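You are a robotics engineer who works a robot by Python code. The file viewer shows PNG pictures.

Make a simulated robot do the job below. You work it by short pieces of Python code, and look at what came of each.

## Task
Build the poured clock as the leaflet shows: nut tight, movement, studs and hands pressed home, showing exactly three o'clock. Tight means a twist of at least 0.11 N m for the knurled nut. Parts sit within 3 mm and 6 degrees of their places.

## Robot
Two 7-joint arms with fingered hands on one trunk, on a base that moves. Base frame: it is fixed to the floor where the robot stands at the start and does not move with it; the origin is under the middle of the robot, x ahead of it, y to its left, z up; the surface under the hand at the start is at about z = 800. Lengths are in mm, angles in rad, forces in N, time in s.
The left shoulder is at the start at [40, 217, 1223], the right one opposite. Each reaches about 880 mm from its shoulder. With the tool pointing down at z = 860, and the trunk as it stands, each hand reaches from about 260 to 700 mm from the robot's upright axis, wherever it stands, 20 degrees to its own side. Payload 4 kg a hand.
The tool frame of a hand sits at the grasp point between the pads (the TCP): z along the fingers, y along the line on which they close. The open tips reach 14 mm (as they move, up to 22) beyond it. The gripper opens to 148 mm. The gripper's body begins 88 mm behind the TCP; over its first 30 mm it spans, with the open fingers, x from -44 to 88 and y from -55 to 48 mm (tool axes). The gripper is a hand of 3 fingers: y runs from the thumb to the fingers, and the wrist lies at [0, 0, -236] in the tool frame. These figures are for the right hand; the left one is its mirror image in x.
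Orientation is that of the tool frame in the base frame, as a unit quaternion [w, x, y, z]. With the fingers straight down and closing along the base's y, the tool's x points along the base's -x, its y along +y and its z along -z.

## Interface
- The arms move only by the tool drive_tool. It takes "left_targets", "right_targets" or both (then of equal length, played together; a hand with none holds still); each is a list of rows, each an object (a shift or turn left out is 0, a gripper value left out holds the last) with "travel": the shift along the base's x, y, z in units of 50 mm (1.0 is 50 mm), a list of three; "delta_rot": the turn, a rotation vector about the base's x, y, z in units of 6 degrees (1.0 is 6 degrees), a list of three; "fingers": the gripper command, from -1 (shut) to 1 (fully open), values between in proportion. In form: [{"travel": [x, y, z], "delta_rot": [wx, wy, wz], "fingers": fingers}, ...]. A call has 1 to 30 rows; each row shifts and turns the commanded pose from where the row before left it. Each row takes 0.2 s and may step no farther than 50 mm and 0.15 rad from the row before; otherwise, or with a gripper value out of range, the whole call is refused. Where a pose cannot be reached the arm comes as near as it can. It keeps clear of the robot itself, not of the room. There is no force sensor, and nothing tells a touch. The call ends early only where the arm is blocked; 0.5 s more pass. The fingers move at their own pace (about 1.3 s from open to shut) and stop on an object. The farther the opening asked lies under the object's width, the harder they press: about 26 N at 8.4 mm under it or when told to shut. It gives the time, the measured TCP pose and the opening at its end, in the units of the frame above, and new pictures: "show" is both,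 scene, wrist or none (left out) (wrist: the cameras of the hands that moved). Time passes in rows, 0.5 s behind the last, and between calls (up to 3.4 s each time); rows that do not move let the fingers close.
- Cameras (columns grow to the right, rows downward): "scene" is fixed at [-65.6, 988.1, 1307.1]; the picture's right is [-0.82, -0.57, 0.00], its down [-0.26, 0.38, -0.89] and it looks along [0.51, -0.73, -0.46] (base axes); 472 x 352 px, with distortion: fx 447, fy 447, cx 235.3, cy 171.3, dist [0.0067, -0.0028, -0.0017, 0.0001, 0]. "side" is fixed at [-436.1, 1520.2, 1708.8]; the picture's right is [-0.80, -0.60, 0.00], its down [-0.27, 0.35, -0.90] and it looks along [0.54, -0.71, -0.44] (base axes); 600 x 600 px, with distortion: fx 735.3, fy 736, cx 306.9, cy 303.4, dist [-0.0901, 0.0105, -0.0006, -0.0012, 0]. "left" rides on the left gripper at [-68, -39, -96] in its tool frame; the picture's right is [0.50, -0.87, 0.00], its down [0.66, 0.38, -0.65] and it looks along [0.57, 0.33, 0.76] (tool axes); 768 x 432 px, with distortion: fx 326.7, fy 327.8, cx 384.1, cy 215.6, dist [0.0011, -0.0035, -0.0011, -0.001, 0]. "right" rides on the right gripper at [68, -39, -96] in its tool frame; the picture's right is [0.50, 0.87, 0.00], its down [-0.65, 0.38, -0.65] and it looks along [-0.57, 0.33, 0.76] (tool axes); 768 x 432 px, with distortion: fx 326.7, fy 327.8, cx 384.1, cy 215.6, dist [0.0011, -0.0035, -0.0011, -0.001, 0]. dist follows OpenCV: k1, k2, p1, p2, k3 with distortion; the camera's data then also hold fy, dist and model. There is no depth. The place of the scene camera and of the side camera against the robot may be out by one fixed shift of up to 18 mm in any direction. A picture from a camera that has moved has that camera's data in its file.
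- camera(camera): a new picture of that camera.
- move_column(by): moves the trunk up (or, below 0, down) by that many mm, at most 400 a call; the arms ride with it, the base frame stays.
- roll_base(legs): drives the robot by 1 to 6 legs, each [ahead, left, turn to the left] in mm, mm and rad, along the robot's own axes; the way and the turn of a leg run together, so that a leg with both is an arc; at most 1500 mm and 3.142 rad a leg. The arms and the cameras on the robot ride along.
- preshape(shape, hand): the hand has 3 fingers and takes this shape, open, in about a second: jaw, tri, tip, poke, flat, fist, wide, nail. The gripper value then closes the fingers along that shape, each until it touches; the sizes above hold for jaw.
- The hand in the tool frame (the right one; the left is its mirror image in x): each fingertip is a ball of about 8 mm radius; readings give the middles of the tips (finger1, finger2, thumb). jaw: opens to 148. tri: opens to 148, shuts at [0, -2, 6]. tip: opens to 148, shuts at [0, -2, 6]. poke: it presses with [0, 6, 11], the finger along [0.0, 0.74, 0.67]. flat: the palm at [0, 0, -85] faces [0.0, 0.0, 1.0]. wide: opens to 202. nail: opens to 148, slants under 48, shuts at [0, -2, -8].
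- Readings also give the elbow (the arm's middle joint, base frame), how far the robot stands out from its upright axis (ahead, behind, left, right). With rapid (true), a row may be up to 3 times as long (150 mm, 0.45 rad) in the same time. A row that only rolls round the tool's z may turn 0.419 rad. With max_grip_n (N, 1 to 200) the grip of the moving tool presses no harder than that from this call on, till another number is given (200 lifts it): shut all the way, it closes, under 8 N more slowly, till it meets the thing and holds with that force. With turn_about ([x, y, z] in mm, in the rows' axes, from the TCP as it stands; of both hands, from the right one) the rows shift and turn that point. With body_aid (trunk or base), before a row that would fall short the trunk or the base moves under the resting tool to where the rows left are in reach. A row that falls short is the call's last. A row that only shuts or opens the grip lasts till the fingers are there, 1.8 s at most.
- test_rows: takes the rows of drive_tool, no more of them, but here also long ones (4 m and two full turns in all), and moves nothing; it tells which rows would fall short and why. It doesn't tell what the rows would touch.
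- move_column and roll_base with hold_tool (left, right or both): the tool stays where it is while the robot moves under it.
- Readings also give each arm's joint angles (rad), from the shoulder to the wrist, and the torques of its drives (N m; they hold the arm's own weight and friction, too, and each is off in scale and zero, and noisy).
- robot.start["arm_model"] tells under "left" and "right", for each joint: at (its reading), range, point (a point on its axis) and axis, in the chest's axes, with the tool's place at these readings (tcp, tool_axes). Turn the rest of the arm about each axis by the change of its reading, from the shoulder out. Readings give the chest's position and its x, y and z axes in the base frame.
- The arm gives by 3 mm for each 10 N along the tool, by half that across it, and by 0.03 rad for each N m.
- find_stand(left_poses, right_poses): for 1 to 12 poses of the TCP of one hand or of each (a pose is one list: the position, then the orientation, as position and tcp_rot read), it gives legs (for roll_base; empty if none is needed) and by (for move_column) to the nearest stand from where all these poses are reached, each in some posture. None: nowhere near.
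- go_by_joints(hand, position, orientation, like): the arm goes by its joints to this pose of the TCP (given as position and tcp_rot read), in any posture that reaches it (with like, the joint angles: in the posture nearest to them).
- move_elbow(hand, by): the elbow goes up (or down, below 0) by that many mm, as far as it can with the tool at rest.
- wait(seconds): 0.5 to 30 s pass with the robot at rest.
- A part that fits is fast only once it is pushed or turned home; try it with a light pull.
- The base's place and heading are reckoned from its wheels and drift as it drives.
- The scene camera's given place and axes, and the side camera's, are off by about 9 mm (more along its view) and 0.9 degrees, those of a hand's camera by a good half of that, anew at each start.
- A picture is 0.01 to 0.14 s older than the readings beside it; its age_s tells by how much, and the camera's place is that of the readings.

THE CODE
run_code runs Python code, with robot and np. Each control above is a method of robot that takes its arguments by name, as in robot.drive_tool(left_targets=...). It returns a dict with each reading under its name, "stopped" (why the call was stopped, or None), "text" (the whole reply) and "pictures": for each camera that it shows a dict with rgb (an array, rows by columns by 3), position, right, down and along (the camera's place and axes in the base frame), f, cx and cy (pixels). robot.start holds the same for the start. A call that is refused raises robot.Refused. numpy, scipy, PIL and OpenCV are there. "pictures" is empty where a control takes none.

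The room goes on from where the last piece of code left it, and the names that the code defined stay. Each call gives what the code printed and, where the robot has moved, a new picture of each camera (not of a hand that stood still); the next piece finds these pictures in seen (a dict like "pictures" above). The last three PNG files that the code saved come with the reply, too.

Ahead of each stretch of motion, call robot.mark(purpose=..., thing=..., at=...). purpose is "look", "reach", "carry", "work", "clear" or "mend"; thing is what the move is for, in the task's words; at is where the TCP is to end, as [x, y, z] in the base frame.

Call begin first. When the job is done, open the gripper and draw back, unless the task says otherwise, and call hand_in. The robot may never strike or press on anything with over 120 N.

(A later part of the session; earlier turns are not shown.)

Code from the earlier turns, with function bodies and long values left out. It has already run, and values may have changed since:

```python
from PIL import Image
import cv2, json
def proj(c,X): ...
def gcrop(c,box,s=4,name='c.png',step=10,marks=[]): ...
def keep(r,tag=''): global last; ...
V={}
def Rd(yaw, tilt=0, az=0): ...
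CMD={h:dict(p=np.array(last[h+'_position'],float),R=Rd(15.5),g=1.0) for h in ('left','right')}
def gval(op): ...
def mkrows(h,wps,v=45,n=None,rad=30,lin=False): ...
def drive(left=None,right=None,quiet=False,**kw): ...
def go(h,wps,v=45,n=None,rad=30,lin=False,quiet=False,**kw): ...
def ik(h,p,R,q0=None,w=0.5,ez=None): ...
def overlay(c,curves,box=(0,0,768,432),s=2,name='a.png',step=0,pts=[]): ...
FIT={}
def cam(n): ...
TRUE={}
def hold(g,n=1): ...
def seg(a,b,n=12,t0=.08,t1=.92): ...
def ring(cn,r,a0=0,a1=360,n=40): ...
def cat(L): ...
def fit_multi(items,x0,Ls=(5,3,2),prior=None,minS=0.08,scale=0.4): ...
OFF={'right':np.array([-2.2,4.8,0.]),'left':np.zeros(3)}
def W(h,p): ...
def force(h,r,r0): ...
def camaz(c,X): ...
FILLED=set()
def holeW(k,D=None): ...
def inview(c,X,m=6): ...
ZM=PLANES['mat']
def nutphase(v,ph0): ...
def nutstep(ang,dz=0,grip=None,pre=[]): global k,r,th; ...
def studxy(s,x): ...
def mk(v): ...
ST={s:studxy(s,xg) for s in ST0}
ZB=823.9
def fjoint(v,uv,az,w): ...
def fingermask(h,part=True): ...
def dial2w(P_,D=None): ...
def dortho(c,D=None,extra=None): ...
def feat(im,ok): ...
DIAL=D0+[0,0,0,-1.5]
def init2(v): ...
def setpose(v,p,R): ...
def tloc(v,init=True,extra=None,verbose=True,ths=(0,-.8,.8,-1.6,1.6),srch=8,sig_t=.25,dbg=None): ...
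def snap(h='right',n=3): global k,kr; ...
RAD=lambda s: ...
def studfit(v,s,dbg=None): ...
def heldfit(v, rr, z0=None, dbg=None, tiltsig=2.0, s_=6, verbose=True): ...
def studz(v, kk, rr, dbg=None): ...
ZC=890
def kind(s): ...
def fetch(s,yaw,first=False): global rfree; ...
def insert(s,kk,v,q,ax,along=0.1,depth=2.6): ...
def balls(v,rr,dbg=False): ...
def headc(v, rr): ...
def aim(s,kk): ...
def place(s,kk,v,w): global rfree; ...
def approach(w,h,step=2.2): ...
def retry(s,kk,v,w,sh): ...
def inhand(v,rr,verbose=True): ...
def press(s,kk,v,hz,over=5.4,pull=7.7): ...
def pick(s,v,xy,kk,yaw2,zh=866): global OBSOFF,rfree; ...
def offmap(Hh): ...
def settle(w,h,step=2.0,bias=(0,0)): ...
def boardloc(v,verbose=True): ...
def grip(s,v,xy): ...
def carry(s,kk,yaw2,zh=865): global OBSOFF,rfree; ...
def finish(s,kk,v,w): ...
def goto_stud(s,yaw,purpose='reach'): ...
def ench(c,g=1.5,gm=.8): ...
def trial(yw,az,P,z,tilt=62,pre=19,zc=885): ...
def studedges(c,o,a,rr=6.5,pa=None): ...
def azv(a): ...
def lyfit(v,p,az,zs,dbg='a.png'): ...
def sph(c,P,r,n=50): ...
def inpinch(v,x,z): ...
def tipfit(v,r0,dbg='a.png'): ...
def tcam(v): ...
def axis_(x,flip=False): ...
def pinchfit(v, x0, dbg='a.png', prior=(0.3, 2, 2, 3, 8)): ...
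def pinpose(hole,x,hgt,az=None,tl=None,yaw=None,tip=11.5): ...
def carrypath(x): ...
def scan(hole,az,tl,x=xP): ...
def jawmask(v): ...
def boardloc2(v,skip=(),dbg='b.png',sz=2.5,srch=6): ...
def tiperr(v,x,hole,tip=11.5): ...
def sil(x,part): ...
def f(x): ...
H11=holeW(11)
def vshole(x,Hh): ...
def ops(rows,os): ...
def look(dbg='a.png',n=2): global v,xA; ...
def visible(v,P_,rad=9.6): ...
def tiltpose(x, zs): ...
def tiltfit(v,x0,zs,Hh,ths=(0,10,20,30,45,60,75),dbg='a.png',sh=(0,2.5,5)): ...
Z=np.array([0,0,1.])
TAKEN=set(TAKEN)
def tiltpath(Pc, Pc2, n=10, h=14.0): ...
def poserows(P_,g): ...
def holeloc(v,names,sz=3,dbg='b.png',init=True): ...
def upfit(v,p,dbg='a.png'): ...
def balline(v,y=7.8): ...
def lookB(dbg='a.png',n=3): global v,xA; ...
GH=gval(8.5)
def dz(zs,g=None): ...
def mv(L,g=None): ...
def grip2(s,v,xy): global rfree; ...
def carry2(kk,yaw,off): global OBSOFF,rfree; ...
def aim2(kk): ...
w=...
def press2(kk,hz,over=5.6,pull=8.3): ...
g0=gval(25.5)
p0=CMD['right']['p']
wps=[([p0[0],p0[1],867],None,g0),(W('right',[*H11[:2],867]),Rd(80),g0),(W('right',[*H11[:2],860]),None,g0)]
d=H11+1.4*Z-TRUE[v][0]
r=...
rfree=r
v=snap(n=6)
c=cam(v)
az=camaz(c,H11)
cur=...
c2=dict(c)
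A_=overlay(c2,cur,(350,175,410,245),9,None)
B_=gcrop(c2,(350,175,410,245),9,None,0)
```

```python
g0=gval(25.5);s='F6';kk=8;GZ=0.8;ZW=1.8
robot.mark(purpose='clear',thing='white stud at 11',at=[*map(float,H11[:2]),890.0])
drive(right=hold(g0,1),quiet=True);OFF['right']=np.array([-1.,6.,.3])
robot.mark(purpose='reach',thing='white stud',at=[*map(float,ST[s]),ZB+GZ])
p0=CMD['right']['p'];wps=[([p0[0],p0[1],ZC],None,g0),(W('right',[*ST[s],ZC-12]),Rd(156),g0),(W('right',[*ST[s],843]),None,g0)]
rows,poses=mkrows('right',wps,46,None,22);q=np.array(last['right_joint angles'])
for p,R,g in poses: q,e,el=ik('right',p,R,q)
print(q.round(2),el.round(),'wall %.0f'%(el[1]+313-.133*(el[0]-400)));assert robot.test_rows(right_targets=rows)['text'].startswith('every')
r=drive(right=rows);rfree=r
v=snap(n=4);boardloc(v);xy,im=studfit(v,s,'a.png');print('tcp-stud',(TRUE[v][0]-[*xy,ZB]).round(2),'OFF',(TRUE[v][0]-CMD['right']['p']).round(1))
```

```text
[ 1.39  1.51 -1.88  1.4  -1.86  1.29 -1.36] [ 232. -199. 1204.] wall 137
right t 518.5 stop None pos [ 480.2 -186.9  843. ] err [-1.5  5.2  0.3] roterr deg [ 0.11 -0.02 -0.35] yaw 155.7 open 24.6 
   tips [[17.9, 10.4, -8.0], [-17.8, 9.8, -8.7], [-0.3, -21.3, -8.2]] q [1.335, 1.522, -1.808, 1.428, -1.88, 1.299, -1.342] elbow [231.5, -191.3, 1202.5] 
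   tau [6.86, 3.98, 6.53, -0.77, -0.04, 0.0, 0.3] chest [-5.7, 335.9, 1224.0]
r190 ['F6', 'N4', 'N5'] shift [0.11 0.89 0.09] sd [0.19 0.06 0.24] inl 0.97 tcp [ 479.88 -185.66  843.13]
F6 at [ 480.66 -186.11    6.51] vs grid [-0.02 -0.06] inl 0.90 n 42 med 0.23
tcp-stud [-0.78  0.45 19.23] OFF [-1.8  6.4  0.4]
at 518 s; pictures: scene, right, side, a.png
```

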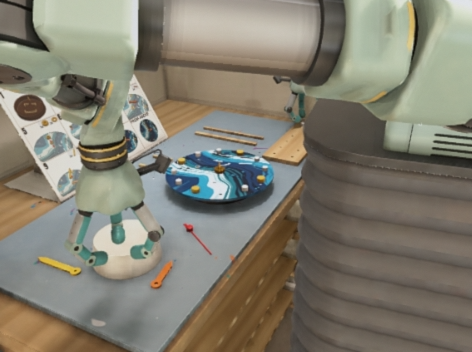

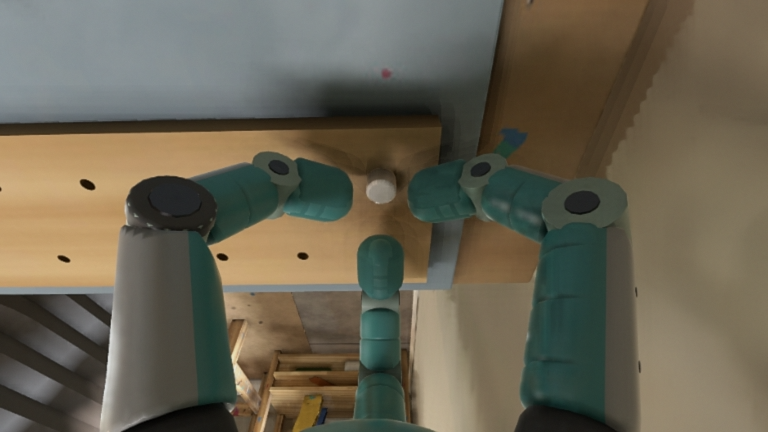

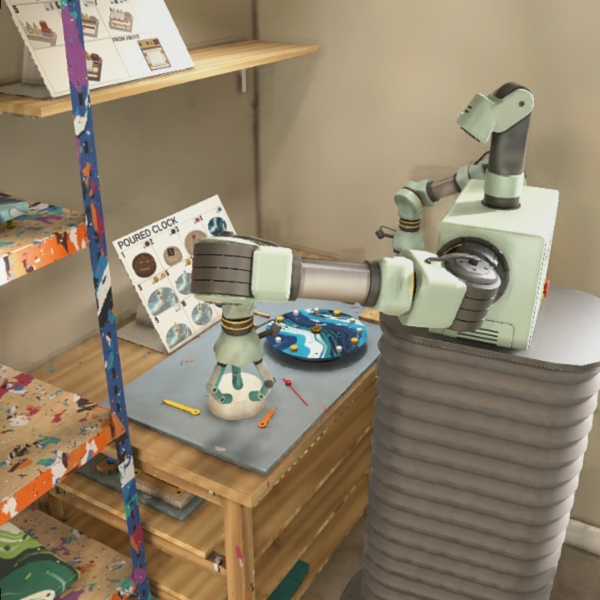

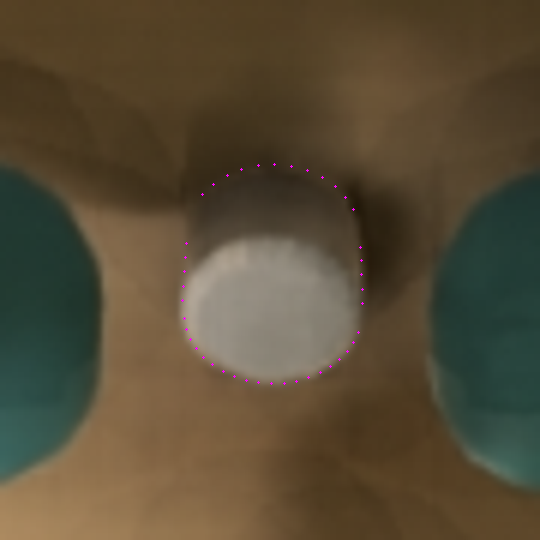

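```python
q_=grip2(s,v,xy)
if last['right_opening']>8.5 and -2.9<q_[2]<.5:
    TAKEN.add('F6');Hh=holeW(kk);p0=CMD['right']['p'];OFF['right']=np.array([0,8.2,1.])
    wps=[([p0[0],p0[1],ZC-12],None,GH),(W('right',[440,130,ZC-2]),None,GH),(W('right',[*Hh[:2],ZC-4]),Rd(156),GH),(W('right',[*Hh[:2],DIAL[2]+11.5]),None,GH)]
    r=go('right',wps,v=42,rad=20);rfree=r;v,w=aim2(kk)
    if last['right_opening']>8 and np.hypot(*w[:2])<4.5:
        D=min(0,5.9-w[2]);r=drive(right=mv([(-w[0]*.5,-w[1]*.5,D*.2),(-w[0]*.4,-w[1]*.4,D*.4),(0,0,D*.4)]),quiet=True);rfree=r;v,w=aim2(kk)
        if last['right_opening']>8 and np.hypot(*w[:2])<2:
            robot.mark(purpose='work',thing='white stud',at=[*map(float,holeW(kk)[:2]),852.0])
            D=1.8-w[2];r=drive(right=mv([(-w[0]*.5,-w[1]*.5,0),(-w[0]*.35,-w[1]*.35,D*.15),(0,0,D*.4),(0,0,D*.45)]),quiet=True);v,w=aim2(kk)
```

```text
r191 ['F6', 'N2', 'N4', 'N5'] shift [ 0.92  0.11 -0.96] sd [0.19 0.07 0.15] inl 0.86 tcp [ 482.28 -185.27  825.27]
left to go [-1.63 -0.84 -0.57]
right t 522.0 stop None pos [ 479.6 -187.1  824.5] err [-1.2  6.2  0.8] roterr deg [ 0.11 -0.02 -0.49] yaw 155.5 open 10.9 
   tips [[10.4, 5.9, -9.5], [-10.4, 5.9, -8.5], [0.1, -12.4, -8.7]] q [1.292, 1.494, -1.826, 1.396, -1.836, 1.225, -1.326] elbow [241.6, -185.2, 1199.3] 
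   tau [6.8, 4.3, 6.14, -1.16, 0.06, -0.1, 0.26] chest [-5.7, 335.8, 1224.0]
tcp over board 1.29
r192 along [ 0.12  0.14 -1.29] side [-0.87  0.26 -0.87] -> -0.11 -0.68 foot 0.23 head 0.36 inl 1.00 r 12.81 [  7.1   7.8 -11.5]
right t 523.2 stop None pos [ 480.2 -185.3  839.2] err [-0.6  8.   1.5] roterr deg [ 0.2  -0.16 -0.49] yaw 155.5 open 10.9 
   tips [[10.4, 5.9, -9.5], [-10.4, 5.9, -8.5], [0.1, -12.4, -8.7]] q [1.316, 1.515, -1.803, 1.422, -1.869, 1.279, -1.335] elbow [230.4, -191.2, 1201.7] 
   tau [7.12, 4.23, 6.36, -1.26, 0.02, 0.02, 0.2] chest [-5.7, 335.8, 1224.0]
r193 along [-0.09  0.14 -1.36] side [-0.73  0.26 -0.73] -> -0.26 -0.57 foot 0.17 head 0.47 inl 0.97 r 12.91 [  7.2   8.1 -11.8]
right t 527.3 stop None pos [416.3 323.3 860.4] err [-2.4  4.9  1.7] roterr deg [ 0.11 -0.02 -0.49] yaw 155.5 open 10.3 
   tips [[10.4, 5.9, -9.5], [-10.2, 6.0, -9.1], [0.9, -12.1, -8.1]] q [1.361, 0.595, -1.747, 2.046, -2.368, 1.674, 0.11] elbow [441.3, 55.4, 1155.9] 
   tau [14.82, -0.04, 6.41, 1.08, -0.04, -0.18, 0.29] chest [-5.0, 339.6, 1226.4]
r194 open 10.3 in hand [-0.47  0.12  0.19] tcp-hole [-2.7  0.5 12.8] foot-hole [-2.32  0.19 12.98] OFF [-2.7  8.7  2.3] F [0. 0. 0.]
r195 open 10.3 in hand [-0.64  0.1   0.36] tcp-hole [0.61 0.36 4.74] foot-hole [ 1.15 -0.    5.09] OFF [-1.5  8.7  1.3] F [0. 0. 0.]
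r196 open 10.1 in hand [-0.43 -0.01  0.13] tcp-hole [-0.16  0.81  1.14] foot-hole [0.24 0.64 1.27] OFF [-1.3  9.2  1. ] F [-0.1  0.2  0. ]
at 529 s; pictures: scene, right, side, b.png
```

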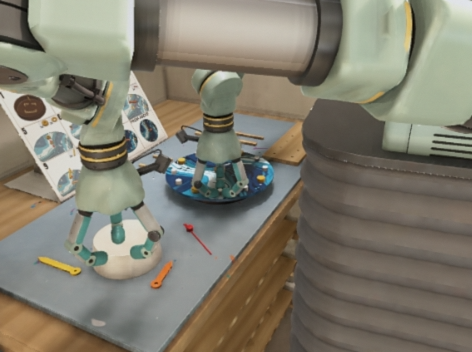

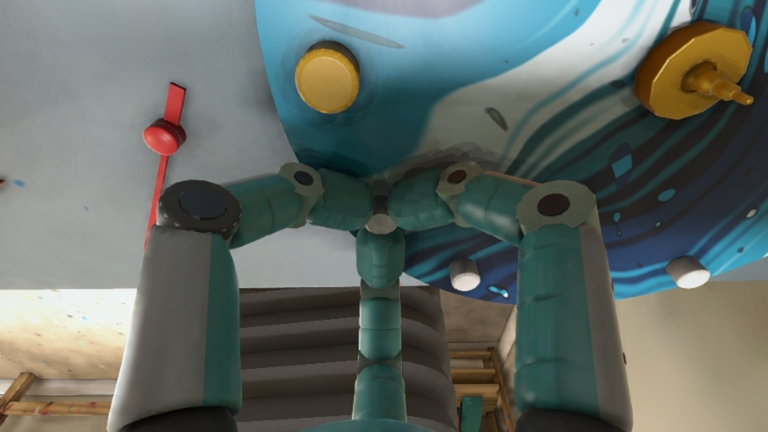

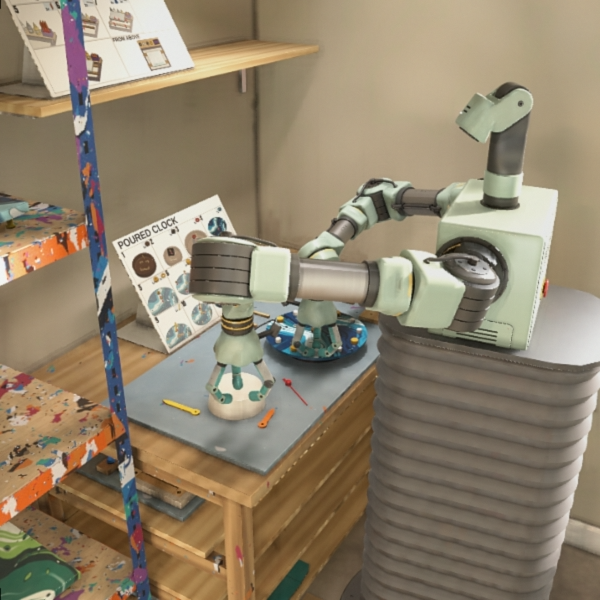

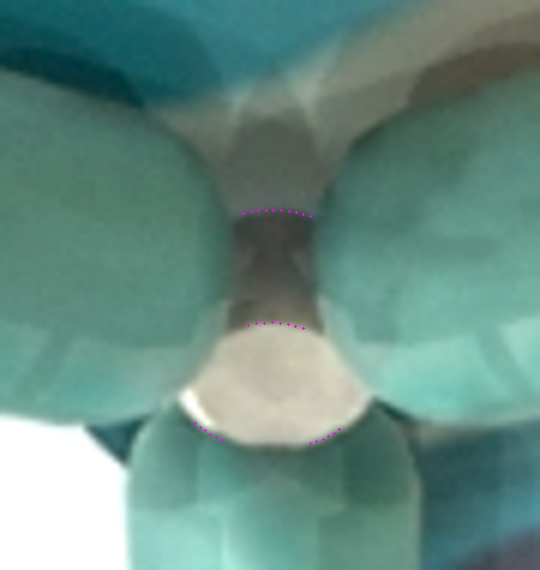

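```python
robot.mark(purpose='work',thing='white stud: press home, light pull',at=[*map(float,holeW(8)[:2]),851.0])
r=drive(right=ops(mv([(0,-.4,-1.0),0*Z,1.6*Z,1.6*Z,0*Z,0*Z,0*Z]),(8.5,20,20,20,14,8.5,8.5)),max_grip_n=8);rfree=r
v,w=aim2(8);hz=studz(v,8,6.5)
assert -4.6<w[2]-(TRUE[v][0][2]-DIAL[2])<-1.3
press2(8,max(0,(hz+w[2])/2),over=5.6,pull=8.4)
```

```text
right t 531.9 stop None pos [418.1 323.7 849.8] err [-1.7  5.9 -0.8] roterr deg [ 0.11 -0.02 -0.49] yaw 155.5 open 12.8 
   tips [[11.6, 5.5, -10.2], [-11.4, 6.1, -10.1], [0.5, -13.1, -9.0]] q [1.344, 0.593, -1.754, 2.019, -2.379, 1.655, 0.101] elbow [438.0, 58.3, 1147.3] 
   tau [15.39, -0.19, 6.56, 0.78, -0.06, -0.1, 0.25] chest [-5.1, 339.5, 1226.4]
r197 open 12.8 in hand [-0.08 -0.21 -0.12] tcp-hole [0.75 0.11 2.41] foot-hole [0.91 0.27 2.29] OFF [-0.4  8.9  0.1] F [0. 0. 0.]
r197 head over dial 1.27 side 0.35 inl 0.97
Traceback (most recent call last):
  File "code222", line 4, in <module>
    assert -4.6<w[2]-(TRUE[v][0][2]-DIAL[2])<-1.3
           ^^^^^^^^^^^^^^^^^^^^^^^^^^^^^^^^^^^^^^
AssertionError
at 532 s; pictures: scene, side, b.png
```

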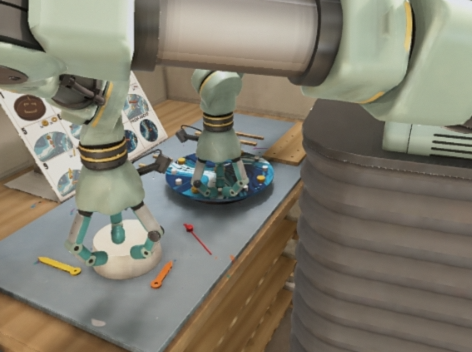

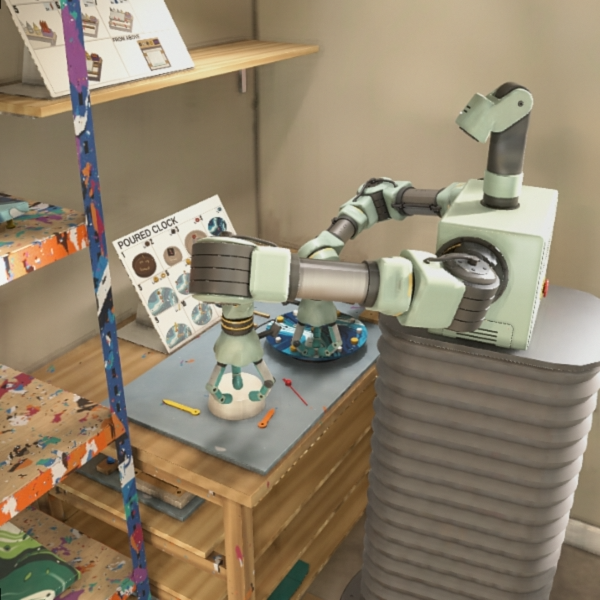

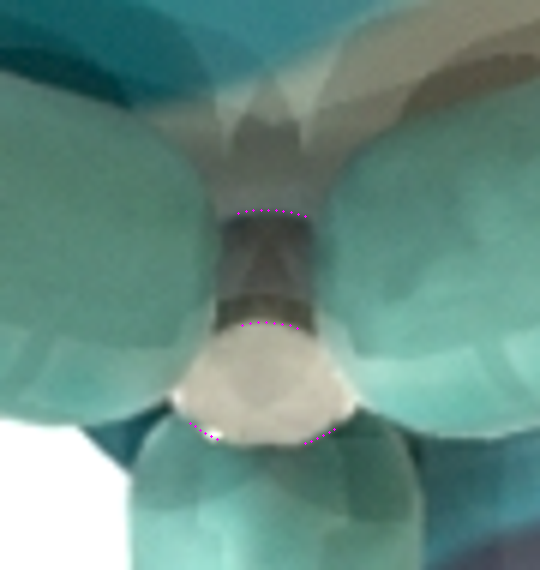

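```python
r=drive(right=ops(mv([0*Z,(-.3,0,1.5),(-.3,0,1.5),0*Z,0*Z,0*Z]),(20,20,20,14,8.5,8.5)),max_grip_n=8,quiet=True);rfree=r
v,w=aim2(8);hz=studz(v,8,6.5);zin=hz-(TRUE[v][0][2]-DIAL[2]);print(zin)
assert -5.5<zin<-2
press2(8,max(0,hz),over=5.8,pull=8.4)
```

```text
r198 open 9.7 in hand [ 0.16  0.36 -6.37] tcp-hole [0.2  0.45 6.4 ] foot-hole [-0.1   0.22  0.04] OFF [-0.3  9.2  1.1] F [0. 0. 0.]
r198 head over dial 0.15 side 0.18 inl 0.76
-6.246918113636886
Traceback (most recent call last):
  File "code223", line 3, in <module>
    assert -5.5<zin<-2
           ^^^^^^^^^^^
AssertionError
at 535 s; pictures: scene, right, side, b.png
```

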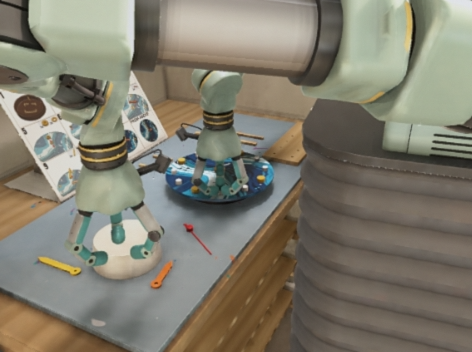

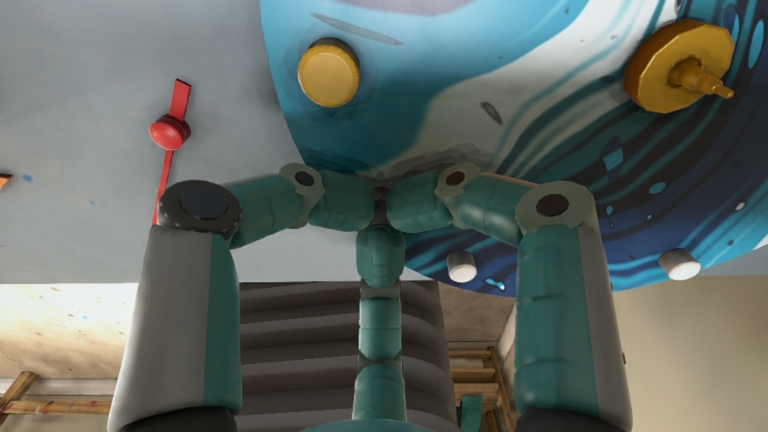

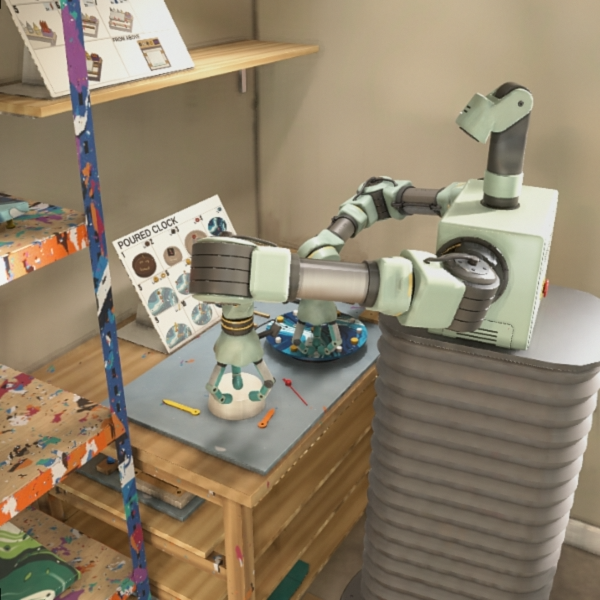

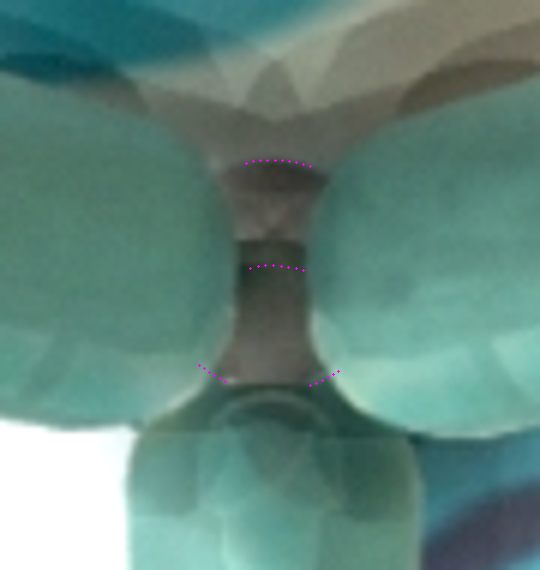

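```python
print(press2(8,0.,over=6.5,pull=8.2))
```

```text
r199 head over dial 5.15 side -0.10 inl 0.82
pressed F [ -0.7   1.9 -10.7] tcp [-0.28  0.64  4.64] open 11.9
r200 head over dial 0.20 side -0.33 inl 0.82
pull F [-1.1  0.4  5.2] tcp [-0.57  0.28  6.52] open 8.9 tilt [-0.01  0.14]
(np.float64(5.147392373319349), np.float64(0.20186337167343543), array([-1.1,  0.4,  5.2]))
at 537 s; pictures: scene, side, b.png
```

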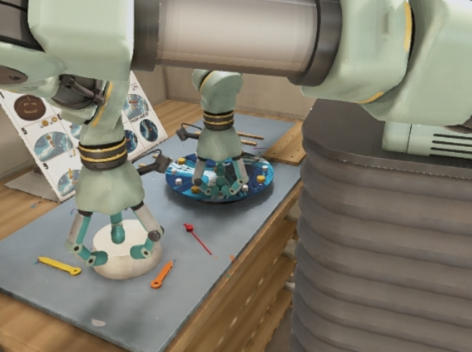

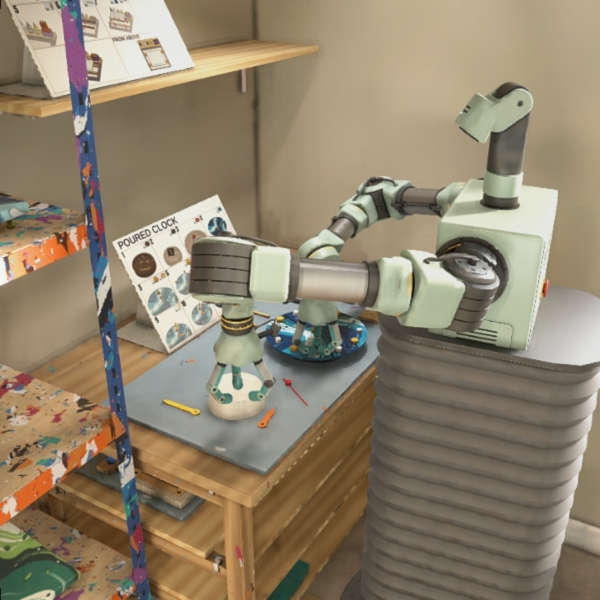

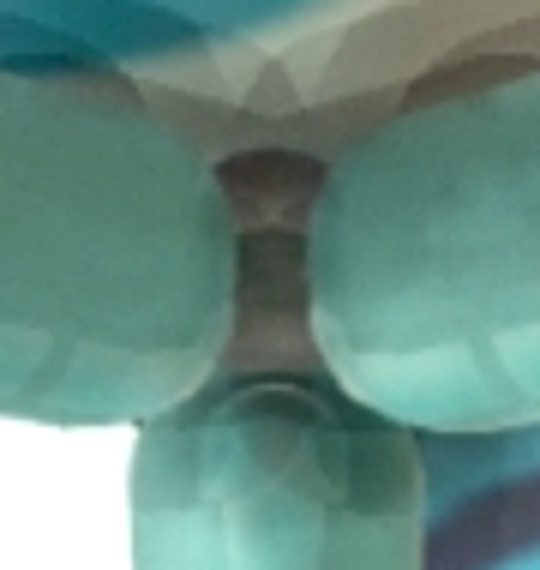

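```python
FILLED.add(8)
def crop_at(vn,P,w=60,h=45,s=5):
    c=cam(vn);u=proj(c,np.array(P,float))[0].astype(int);u=np.clip(u,[w,h],[768-w,432-h]);im=gcrop(c,(u[0]-w,u[1]-h,u[0]+w,u[1]+h),s,None,0);cv2.putText(im,vn,(5,15),0,.5,(255,255,0),1);return im
def best_views(P,n=4,lo=0):
    out=[]
    for vn in V:
        if vn not in FIT or 'tips' not in V[vn]: continue
        c=cam(vn)
        if inview(c,np.array(P,float),25): out.append((np.linalg.norm(c['position']-P),vn))
    return sorted(out)[:n]
for P in ((366.5,579.5,813),(507,633.5,813),(420,425,816)): print(best_views(P,14))
v=snap(n=6);tloc(v)
Image.fromarray(np.hstack([crop_at(v,(420,425,816),45,70,7),crop_at('r194',(420,425,816),45,70,7)])).save('a.png')
```

```text
[(np.float64(108.24630390830679), 'l11'), (np.float64(129.83289790830403), 'l12'), (np.float64(136.2641448307937), 'l19'), (np.float64(137.0733705715457), 'l18'), (np.float64(137.61850285096605), 'l10'), (np.float64(155.09911988964268), 'l20'), (np.float64(164.90452258990004), 'l17'), (np.float64(222.84220316083207), 'l4'), (np.float64(223.2960861367474), 'l3'), (np.float64(231.04265932104593), 'l5'), (np.float64(249.30860723710623), 'l45'), (np.float64(257.4968097606209), 'l2'), (np.float64(296.0840117267229), 'r28'), (np.float64(301.2987729400786), 'r27')]
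[(np.float64(163.30391772721813), 'l19'), (np.float64(163.8825115640982), 'l18'), (np.float64(168.92390809383895), 'l5'), (np.float64(179.82925841070866), 'l20'), (np.float64(190.06679060378042), 'l17'), (np.float64(266.54893799754404), 'l47'), (np.float64(267.1599720222167), 'l46'), (np.float64(305.57191787649657), 'r28'), (np.float64(310.41608842186156), 'r29'), (np.float64(310.7205206666869), 'r27'), (np.float64(319.46872671824474), 'l45'), (np.float64(343.8782977023818), 'r26'), (np.float64(393.5591515000059), 'r137'), (np.float64(394.08414886391836), 'r141')]
[(np.float64(164.2534050266638), 'r28'), (np.float64(166.73507703710283), 'r27'), (np.float64(173.69491328434745), 'r29'), (np.float64(181.6198367422276), 'r123'), (np.float64(184.1948783064), 'r196'), (np.float64(185.9036755399945), 'r197'), (np.float64(186.24279342124922), 'r122'), (np.float64(186.92666819846133), 'r124'), (np.float64(187.11454361252694), 'r199'), (np.float64(187.45894130314687), 'r195'), (np.float64(188.2572120628735), 'r200'), (np.float64(188.49438050941194), 'r198'), (np.float64(189.47576145147872), 'r121'), (np.float64(189.75327251258895), 'r120')]
r201 blocks 63 ncc 0.98 rms 0.27 tcp [418.09 326.86 854.74] corr [ 0.03  2.03  0.24 -0.01  0.02 -0.56] sd [0.09 0.11 0.21] yaw 155.10 tilt [-0.01  0.14]
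at 537 s; pictures: a.png
```

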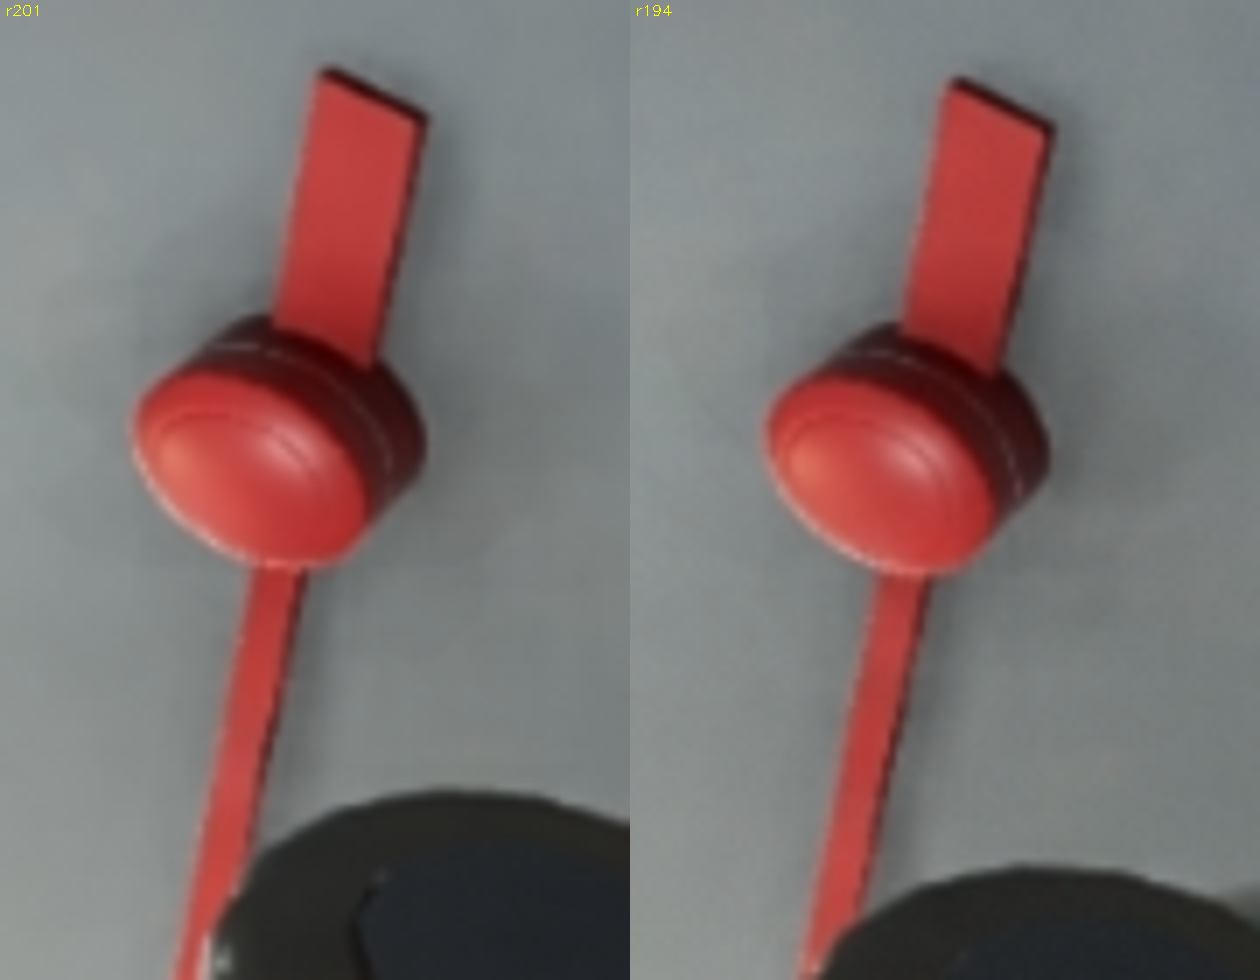

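```python
Image.fromarray(np.vstack([np.hstack([crop_at(n_,(370,565,813),70,50,5) for n_ in ('l11','l12')]),np.hstack([crop_at(n_,(370,565,813),70,50,5) for n_ in ('l18','l10')])])).save('a.png')
Image.fromarray(np.vstack([np.hstack([crop_at(n_,(530,636,813),70,50,5) for n_ in ('l19','l18')]),np.hstack([crop_at(n_,(520,636,813),70,50,5) for n_ in ('l5','l17')])])).save('b.png')
gcrop(V['r143'],(600,230,768,432),6,'c.png',0);print([n_ for n_ in V if 'tips' not in V[n_]])
```

```text
['sc0', 'sd0', 'sc1', 'sd1', 'sc2', 'sd2']
at 537 s; pictures: a.png, b.png, c.png
```

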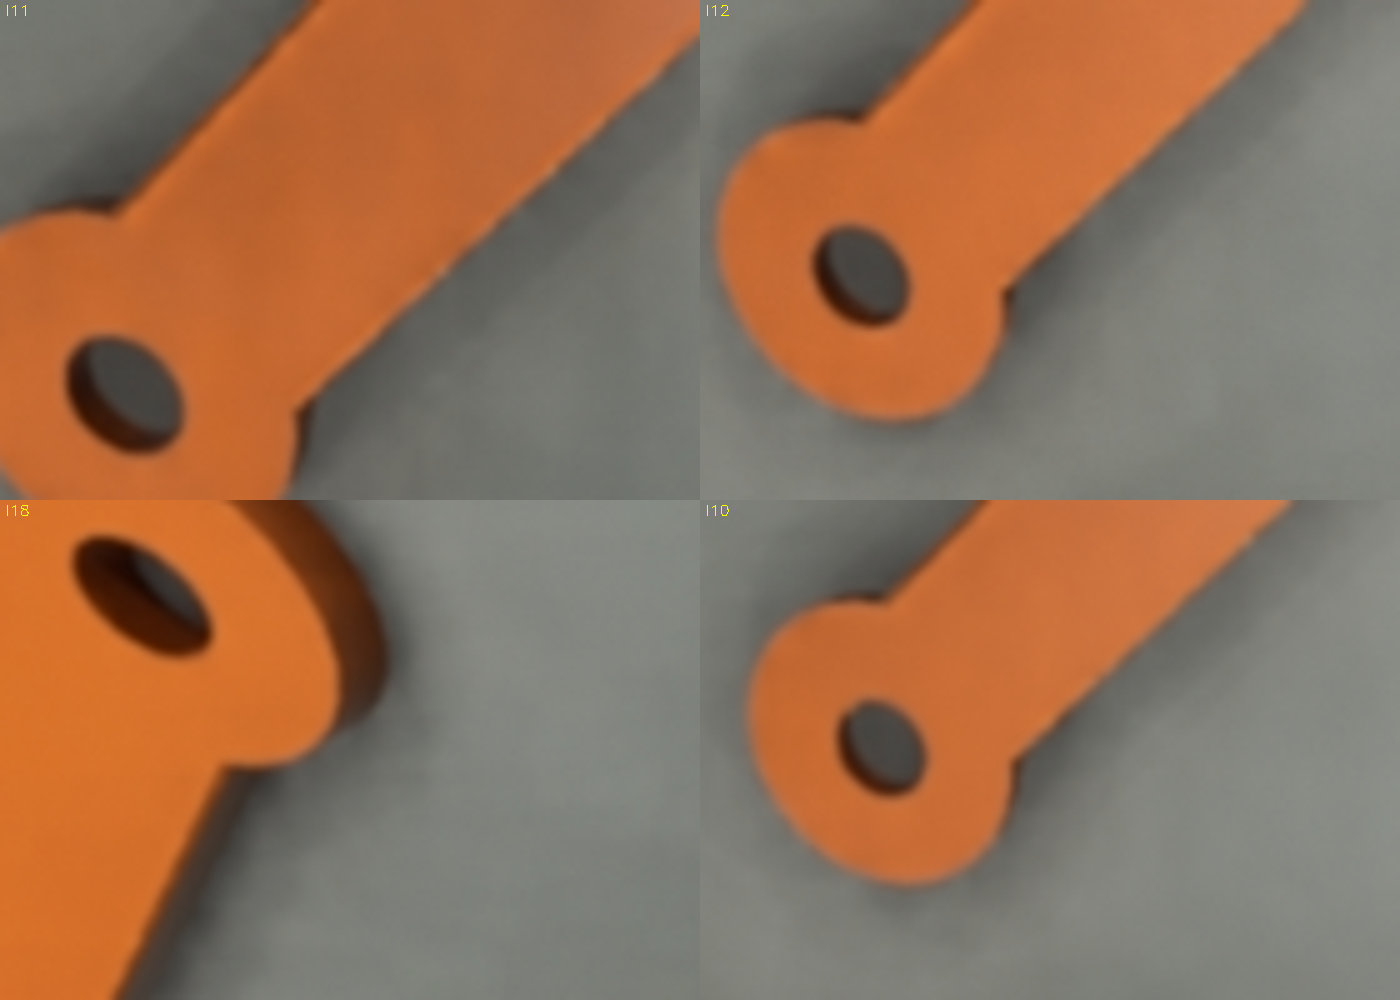

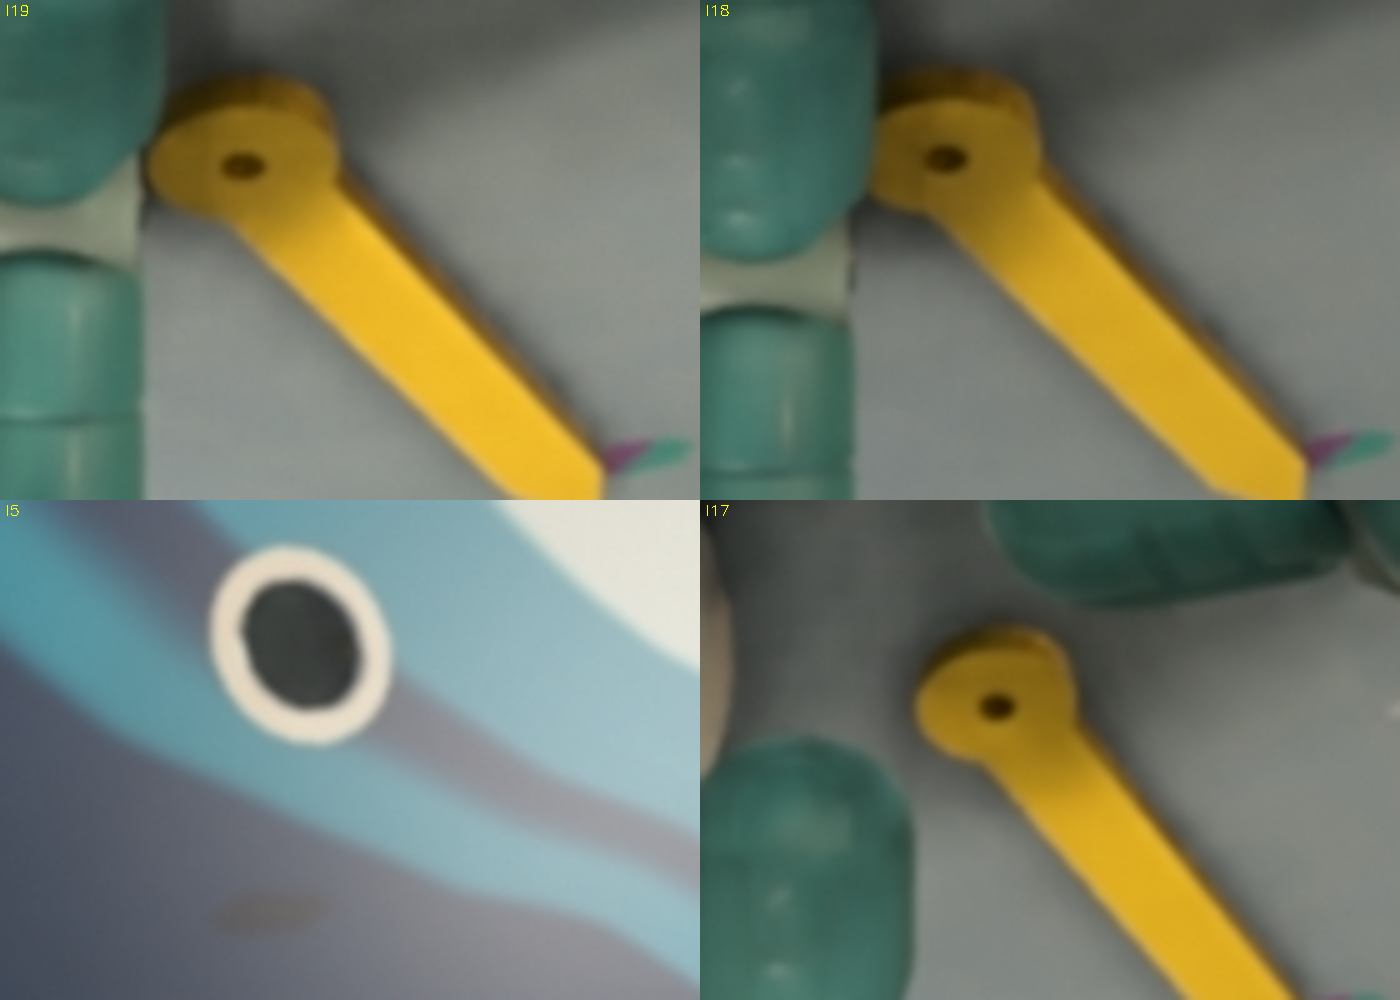

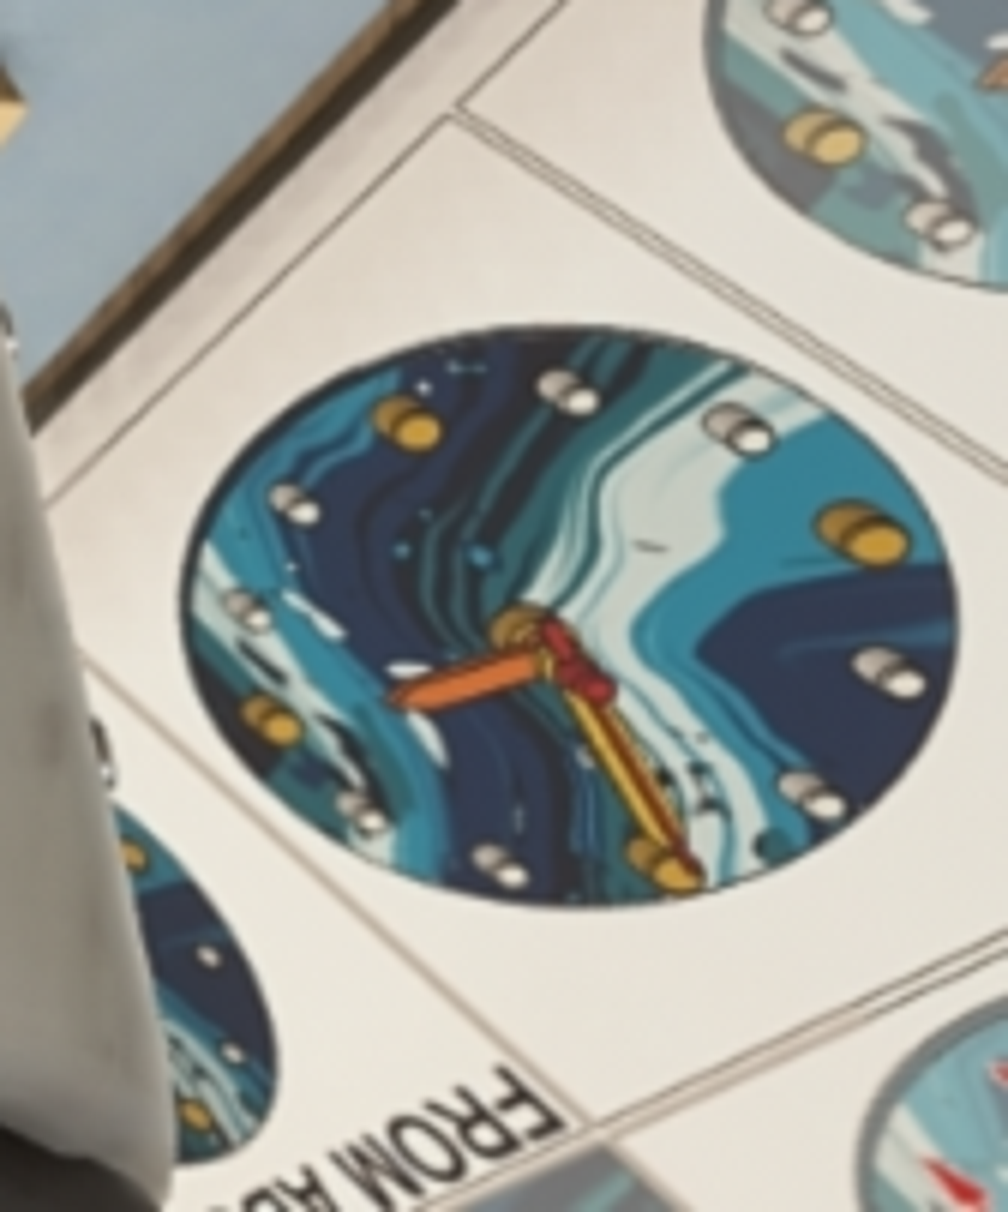

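```python
def handedges(c,x,G,z0,ca=None,blade=(12,50),hole=True):
    # x: hub x,y, blade azimuth; G: hub r, thickness, hole r, blade half width
    R_,T,rh,w=G;o=np.array([x[0],x[1],z0]);ca=camaz(c,o) if ca is None else ca;gap=np.degrees(np.arcsin(min(.9,w/R_)))+8;a0=ca[1] if np.ndim(ca) else x[2];ca=ca[0] if np.ndim(ca) else ca
    L=[ring((0,0,T),R_,x[2]+gap,x[2]+360-gap,30)]
    if hole: L.append(ring((0,0,T),rh,0,360,20))
    an=np.array([a for a in np.linspace(ca-60,ca+60,13) if abs((a-a0+180)%360-180)>50])
    if len(an): L.append((R_*np.c_[np.cos(np.radians(an)),np.sin(np.radians(an)),0*an],np.c_[-np.sin(np.radians(an)),np.cos(np.radians(an)),0*an]))
    a=azv(x[2]);n=azv(x[2]+90)
    for sg in (1,-1): L.append(seg(a*blade[0]+sg*w*n+[0,0,T],a*blade[1]+sg*w*n+[0,0,T],12))
    P_,T_=cat(L);return P_+o,T_
def shape_fit(names,x0,G0,blade):
    items=[];X0=list(G0)
    for j,n_ in enumerate(names):
        c=cam(n_);ca=(camaz(c,np.r_[x0[:2],ZM]),x0[2])
        x,i=fit_multi([(c,lambda x:handedges(c,x,G0,ZM,ca,blade))],x0,Ls=(10,6,3,2),prior=[5,5,5]);X0+=list(x)
        items.append((c,(lambda c,ca,j:lambda X:handedges(c,X[4+3*j:7+3*j],X[:4],ZM,ca,blade))(c,ca,j)))
    X,i=fit_multi(items,X0,Ls=(3,2,1.5),prior=[1,1,1,1]+[3,3,3]*len(names));print('G',X[:4].round(2),'inl %.2f'%i['inl']);print(X[4:].reshape(-1,3).round(1))
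    ims=[]
    for (c,m),cu in zip(items,i['cur']):
        u=np.clip(proj(c,np.r_[x0[:2],ZM]+8*azv(x0[2]))[0].astype(int),[70,50],[698,382]);ims.append(overlay(c,[cu[0]],(u[0]-70,u[1]-50,u[0]+70,u[1]+50),5,None))
    return X,np.hstack(ims[:2])
XH,im1=shape_fit(['l18','l12','l10','l17'],[366.5,579.5,-72],[9,4,2.9,5.5],(12,45))
XM,im2=shape_fit(['l19','l17','l18'],[507,633.5,7],[8.5,4,2,4.5],(12,70))
Image.fromarray(np.vstack([im1,im2])).save('a.png')
```

```text
G [9.1  3.58 2.98 5.77] inl 0.95
[[365.9 578.8 -72.8]
 [366.5 580.9 -73.8]
 [366.6 580.1 -73.7]
 [366.5 579.7 -72.7]]
G [9.31 3.31 2.08 6.16] inl 0.85
[[508.  632.1   8.3]
 [507.5 633.5   8.2]
 [506.9 632.5   8.3]]
at 537 s; pictures: a.png
```

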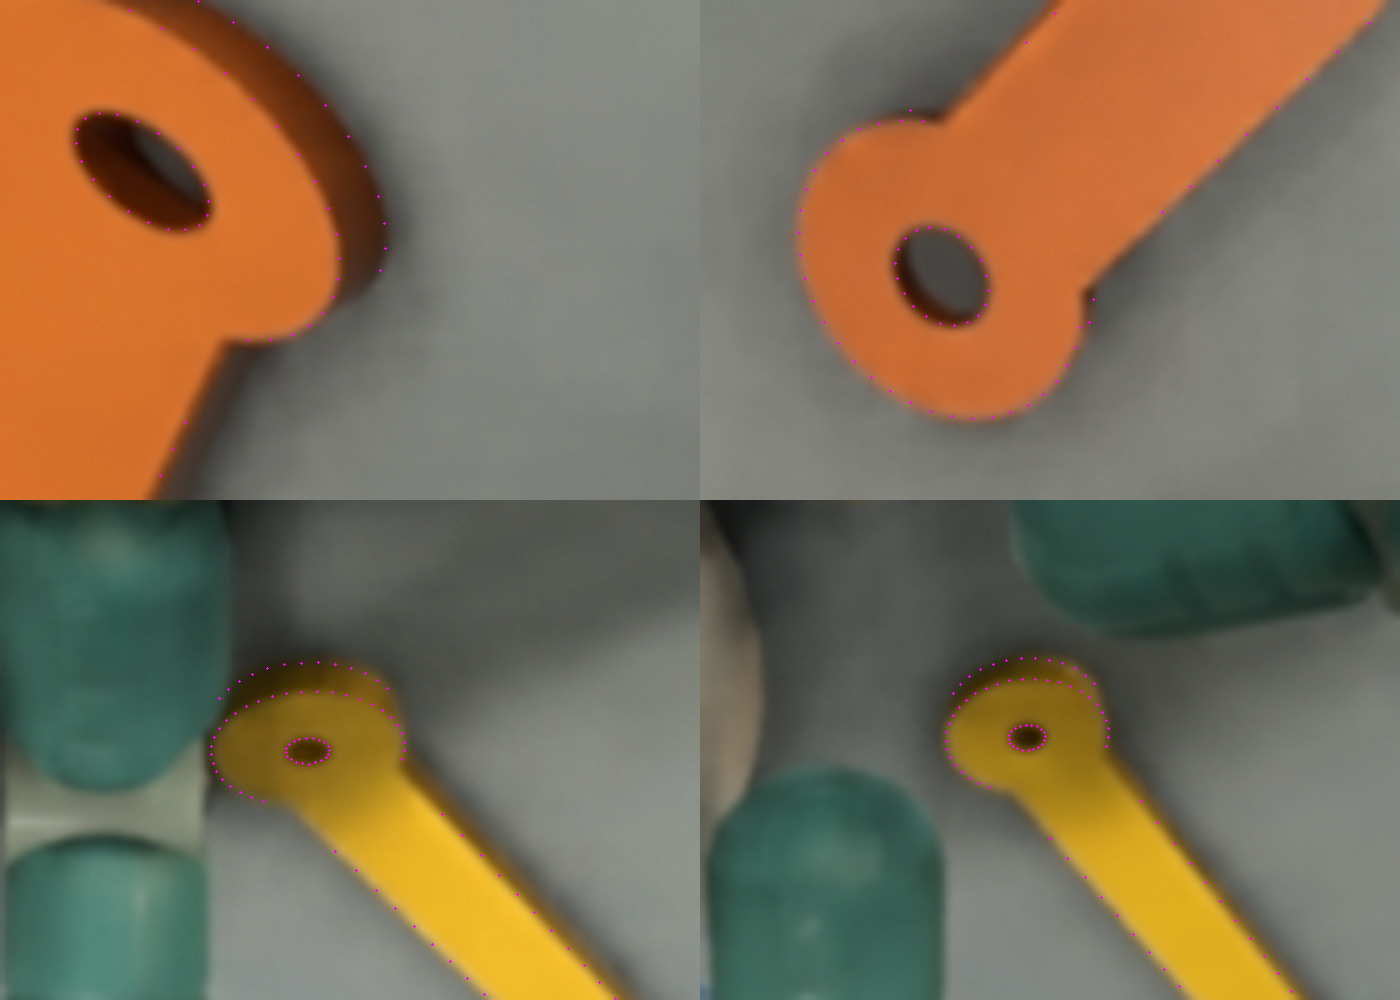

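```python
def both(wl,wr,v=45,rad=22,**kw):
    n=max(len(mkrows('left',wl,v,None,rad)[0]),len(mkrows('right',wr,v,None,rad)[0]))
    a_,b_=mkrows('left',wl,v,n,rad)[0],mkrows('right',wr,v,n,rad)[0]
    t_=robot.test_rows(left_targets=a_,right_targets=b_)['text'];assert t_.startswith('every'),t_
    return drive(left=a_,right=b_,**kw)
GHr=[9.05,3.5,2.98,5.75];GMn=[9.05,3.5,2.05,5.6]
def visL(v,P_,rad=10.5):
    c=cam(v);p,R=TRUE[v];d=P_-c['position'];L=np.linalg.norm(d,axis=1);d=d/L[:,None];ok=np.ones(len(P_),bool)
    for t in V[v]['tips']:
        r0=np.hypot(*t[:2]);e=np.r_[t[:2]/r0,0];J=[e*(r0+2.2)+[0,0,t[2]],e*(r0+30)+[0,0,-16],e*(r0+47)+[0,0,-44],e*34+[0,0,-90]]
        for A_,B_,ra in zip(J[:-1],J[1:],(rad,rad+2,rad+4)):
            for u in np.linspace(0,1,8):
                f=p+R@(A_+(B_-A_)*u)-c['position'];ok&=(np.linalg.norm(np.cross(d,f),axis=1)>ra)|(d@f>L+3)
    uv=proj(c,P_);return ok&(uv[:,0]>3)&(uv[:,0]<764)&(uv[:,1]>3)&(uv[:,1]<428)
def handfit(v,x0,G,blade,z0=ZM,dbg='a.png',wide=True):
    c=cam(v);best=None
    for d in (((0,0),(2.5,0),(-2.5,0),(0,2.5),(0,-2.5)) if wide else ((0,0),)):
        x=np.array(x0,float)+[d[0],d[1],0]
        for Ls in ((9,5),(3,1.5)):
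            ca=(camaz(c,np.r_[x[:2],z0]),x[2]);ok=visL(v,handedges(c,x,G,z0,ca,blade)[0])
            x,i=fit_multi([(c,lambda x:tuple(q[ok] for q in handedges(c,x,G,z0,ca,blade)))],x,Ls=Ls,prior=[6,6,10],minS=.04)
        if best is None or i['inl']*i['n']>best[1]['inl']*best[1]['n']: best=(x,i)
    x,i=best;print(v,'hub',x.round(2),'inl %.2f n %d'%(i['inl'],i['n']),'tcp',TRUE[v][0].round(2),'tcp-hub',(TRUE[v][0]-[x[0],x[1],z0]).round(2))
    if dbg: overlay(ench(c,1.3),[i['cur'][0][0]],(230,100,530,330),4,dbg)
    return x
robot.mark(purpose='clear',thing='white stud at 8',at=[500.0,40.0,900.0])
g0=gval(25.5);drive(right=hold(g0,1),quiet=True);OFF['right']=np.array([-1.,6.5,.3])
HUB=np.array([366.4,579.7,0]);tgL=HUB-8*azv(44)
robot.mark(purpose='reach',thing='hour hand',at=[float(tgL[0]),float(tgL[1]),ZM+3.5])
p0=CMD['right']['p'];gl=gval(40)
r=both([(W('left',[tgL[0],tgL[1]+8,880]),Rd(-106,5,224),gl),(W('left',[tgL[0],tgL[1],832]),Rd(-106,7.5,224),gl)],[([p0[0],p0[1],900],None,g0),(W('right',[500,40,900]),Rd(90),g0)]);lfree=r
v=snap('left',4);xH=handfit(v,[366.4,579.7,-73],GHr,(12,45))
```

```text
left t 542.3 stop None pos [361.8 576.9 832.9] err [-2.6  6.4 -0.1] roterr deg [ 0.32 -0.03  0.19] yaw -105.8 open 38.2 
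   tips [[-22.8, 14.1, -8.1], [23.3, 12.7, -8.8], [-0.4, -28.7, -8.3]] q [1.627, 0.476, -2.213, 1.848, -1.843, 1.084, -2.674] elbow [260.0, 797.7, 1225.0] 
   tau [17.77, 0.7, 5.87, 0.14, 0.23, -0.01, -0.09] chest [-5.7, 338.4, 1225.2]
right t 542.3 stop None pos [499.8  38.5 901.3] err [-1.2  5.   1.6] roterr deg [ 0.41  0.08 -0.16] yaw 89.8 open 24.2 
   tips [[17.5, 9.7, -7.9], [-17.8, 10.2, -8.4], [0.0, -19.7, -8.4]] q [1.326, 1.288, -1.56, 1.894, -2.204, 1.655, 0.393] elbow [304.9, -147.0, 1192.3] 
   tau [10.48, 2.27, 6.97, 0.07, 0.04, -0.08, 0.23] chest [-5.7, 338.4, 1225.2]
l48 hub [366.36 579.22 -70.64] inl 0.88 n 73 tcp [361.17 576.84 832.77] tcp-hub [-5.19 -2.38 20.97]
at 542 s; pictures: scene, right, left, side, a.png
```

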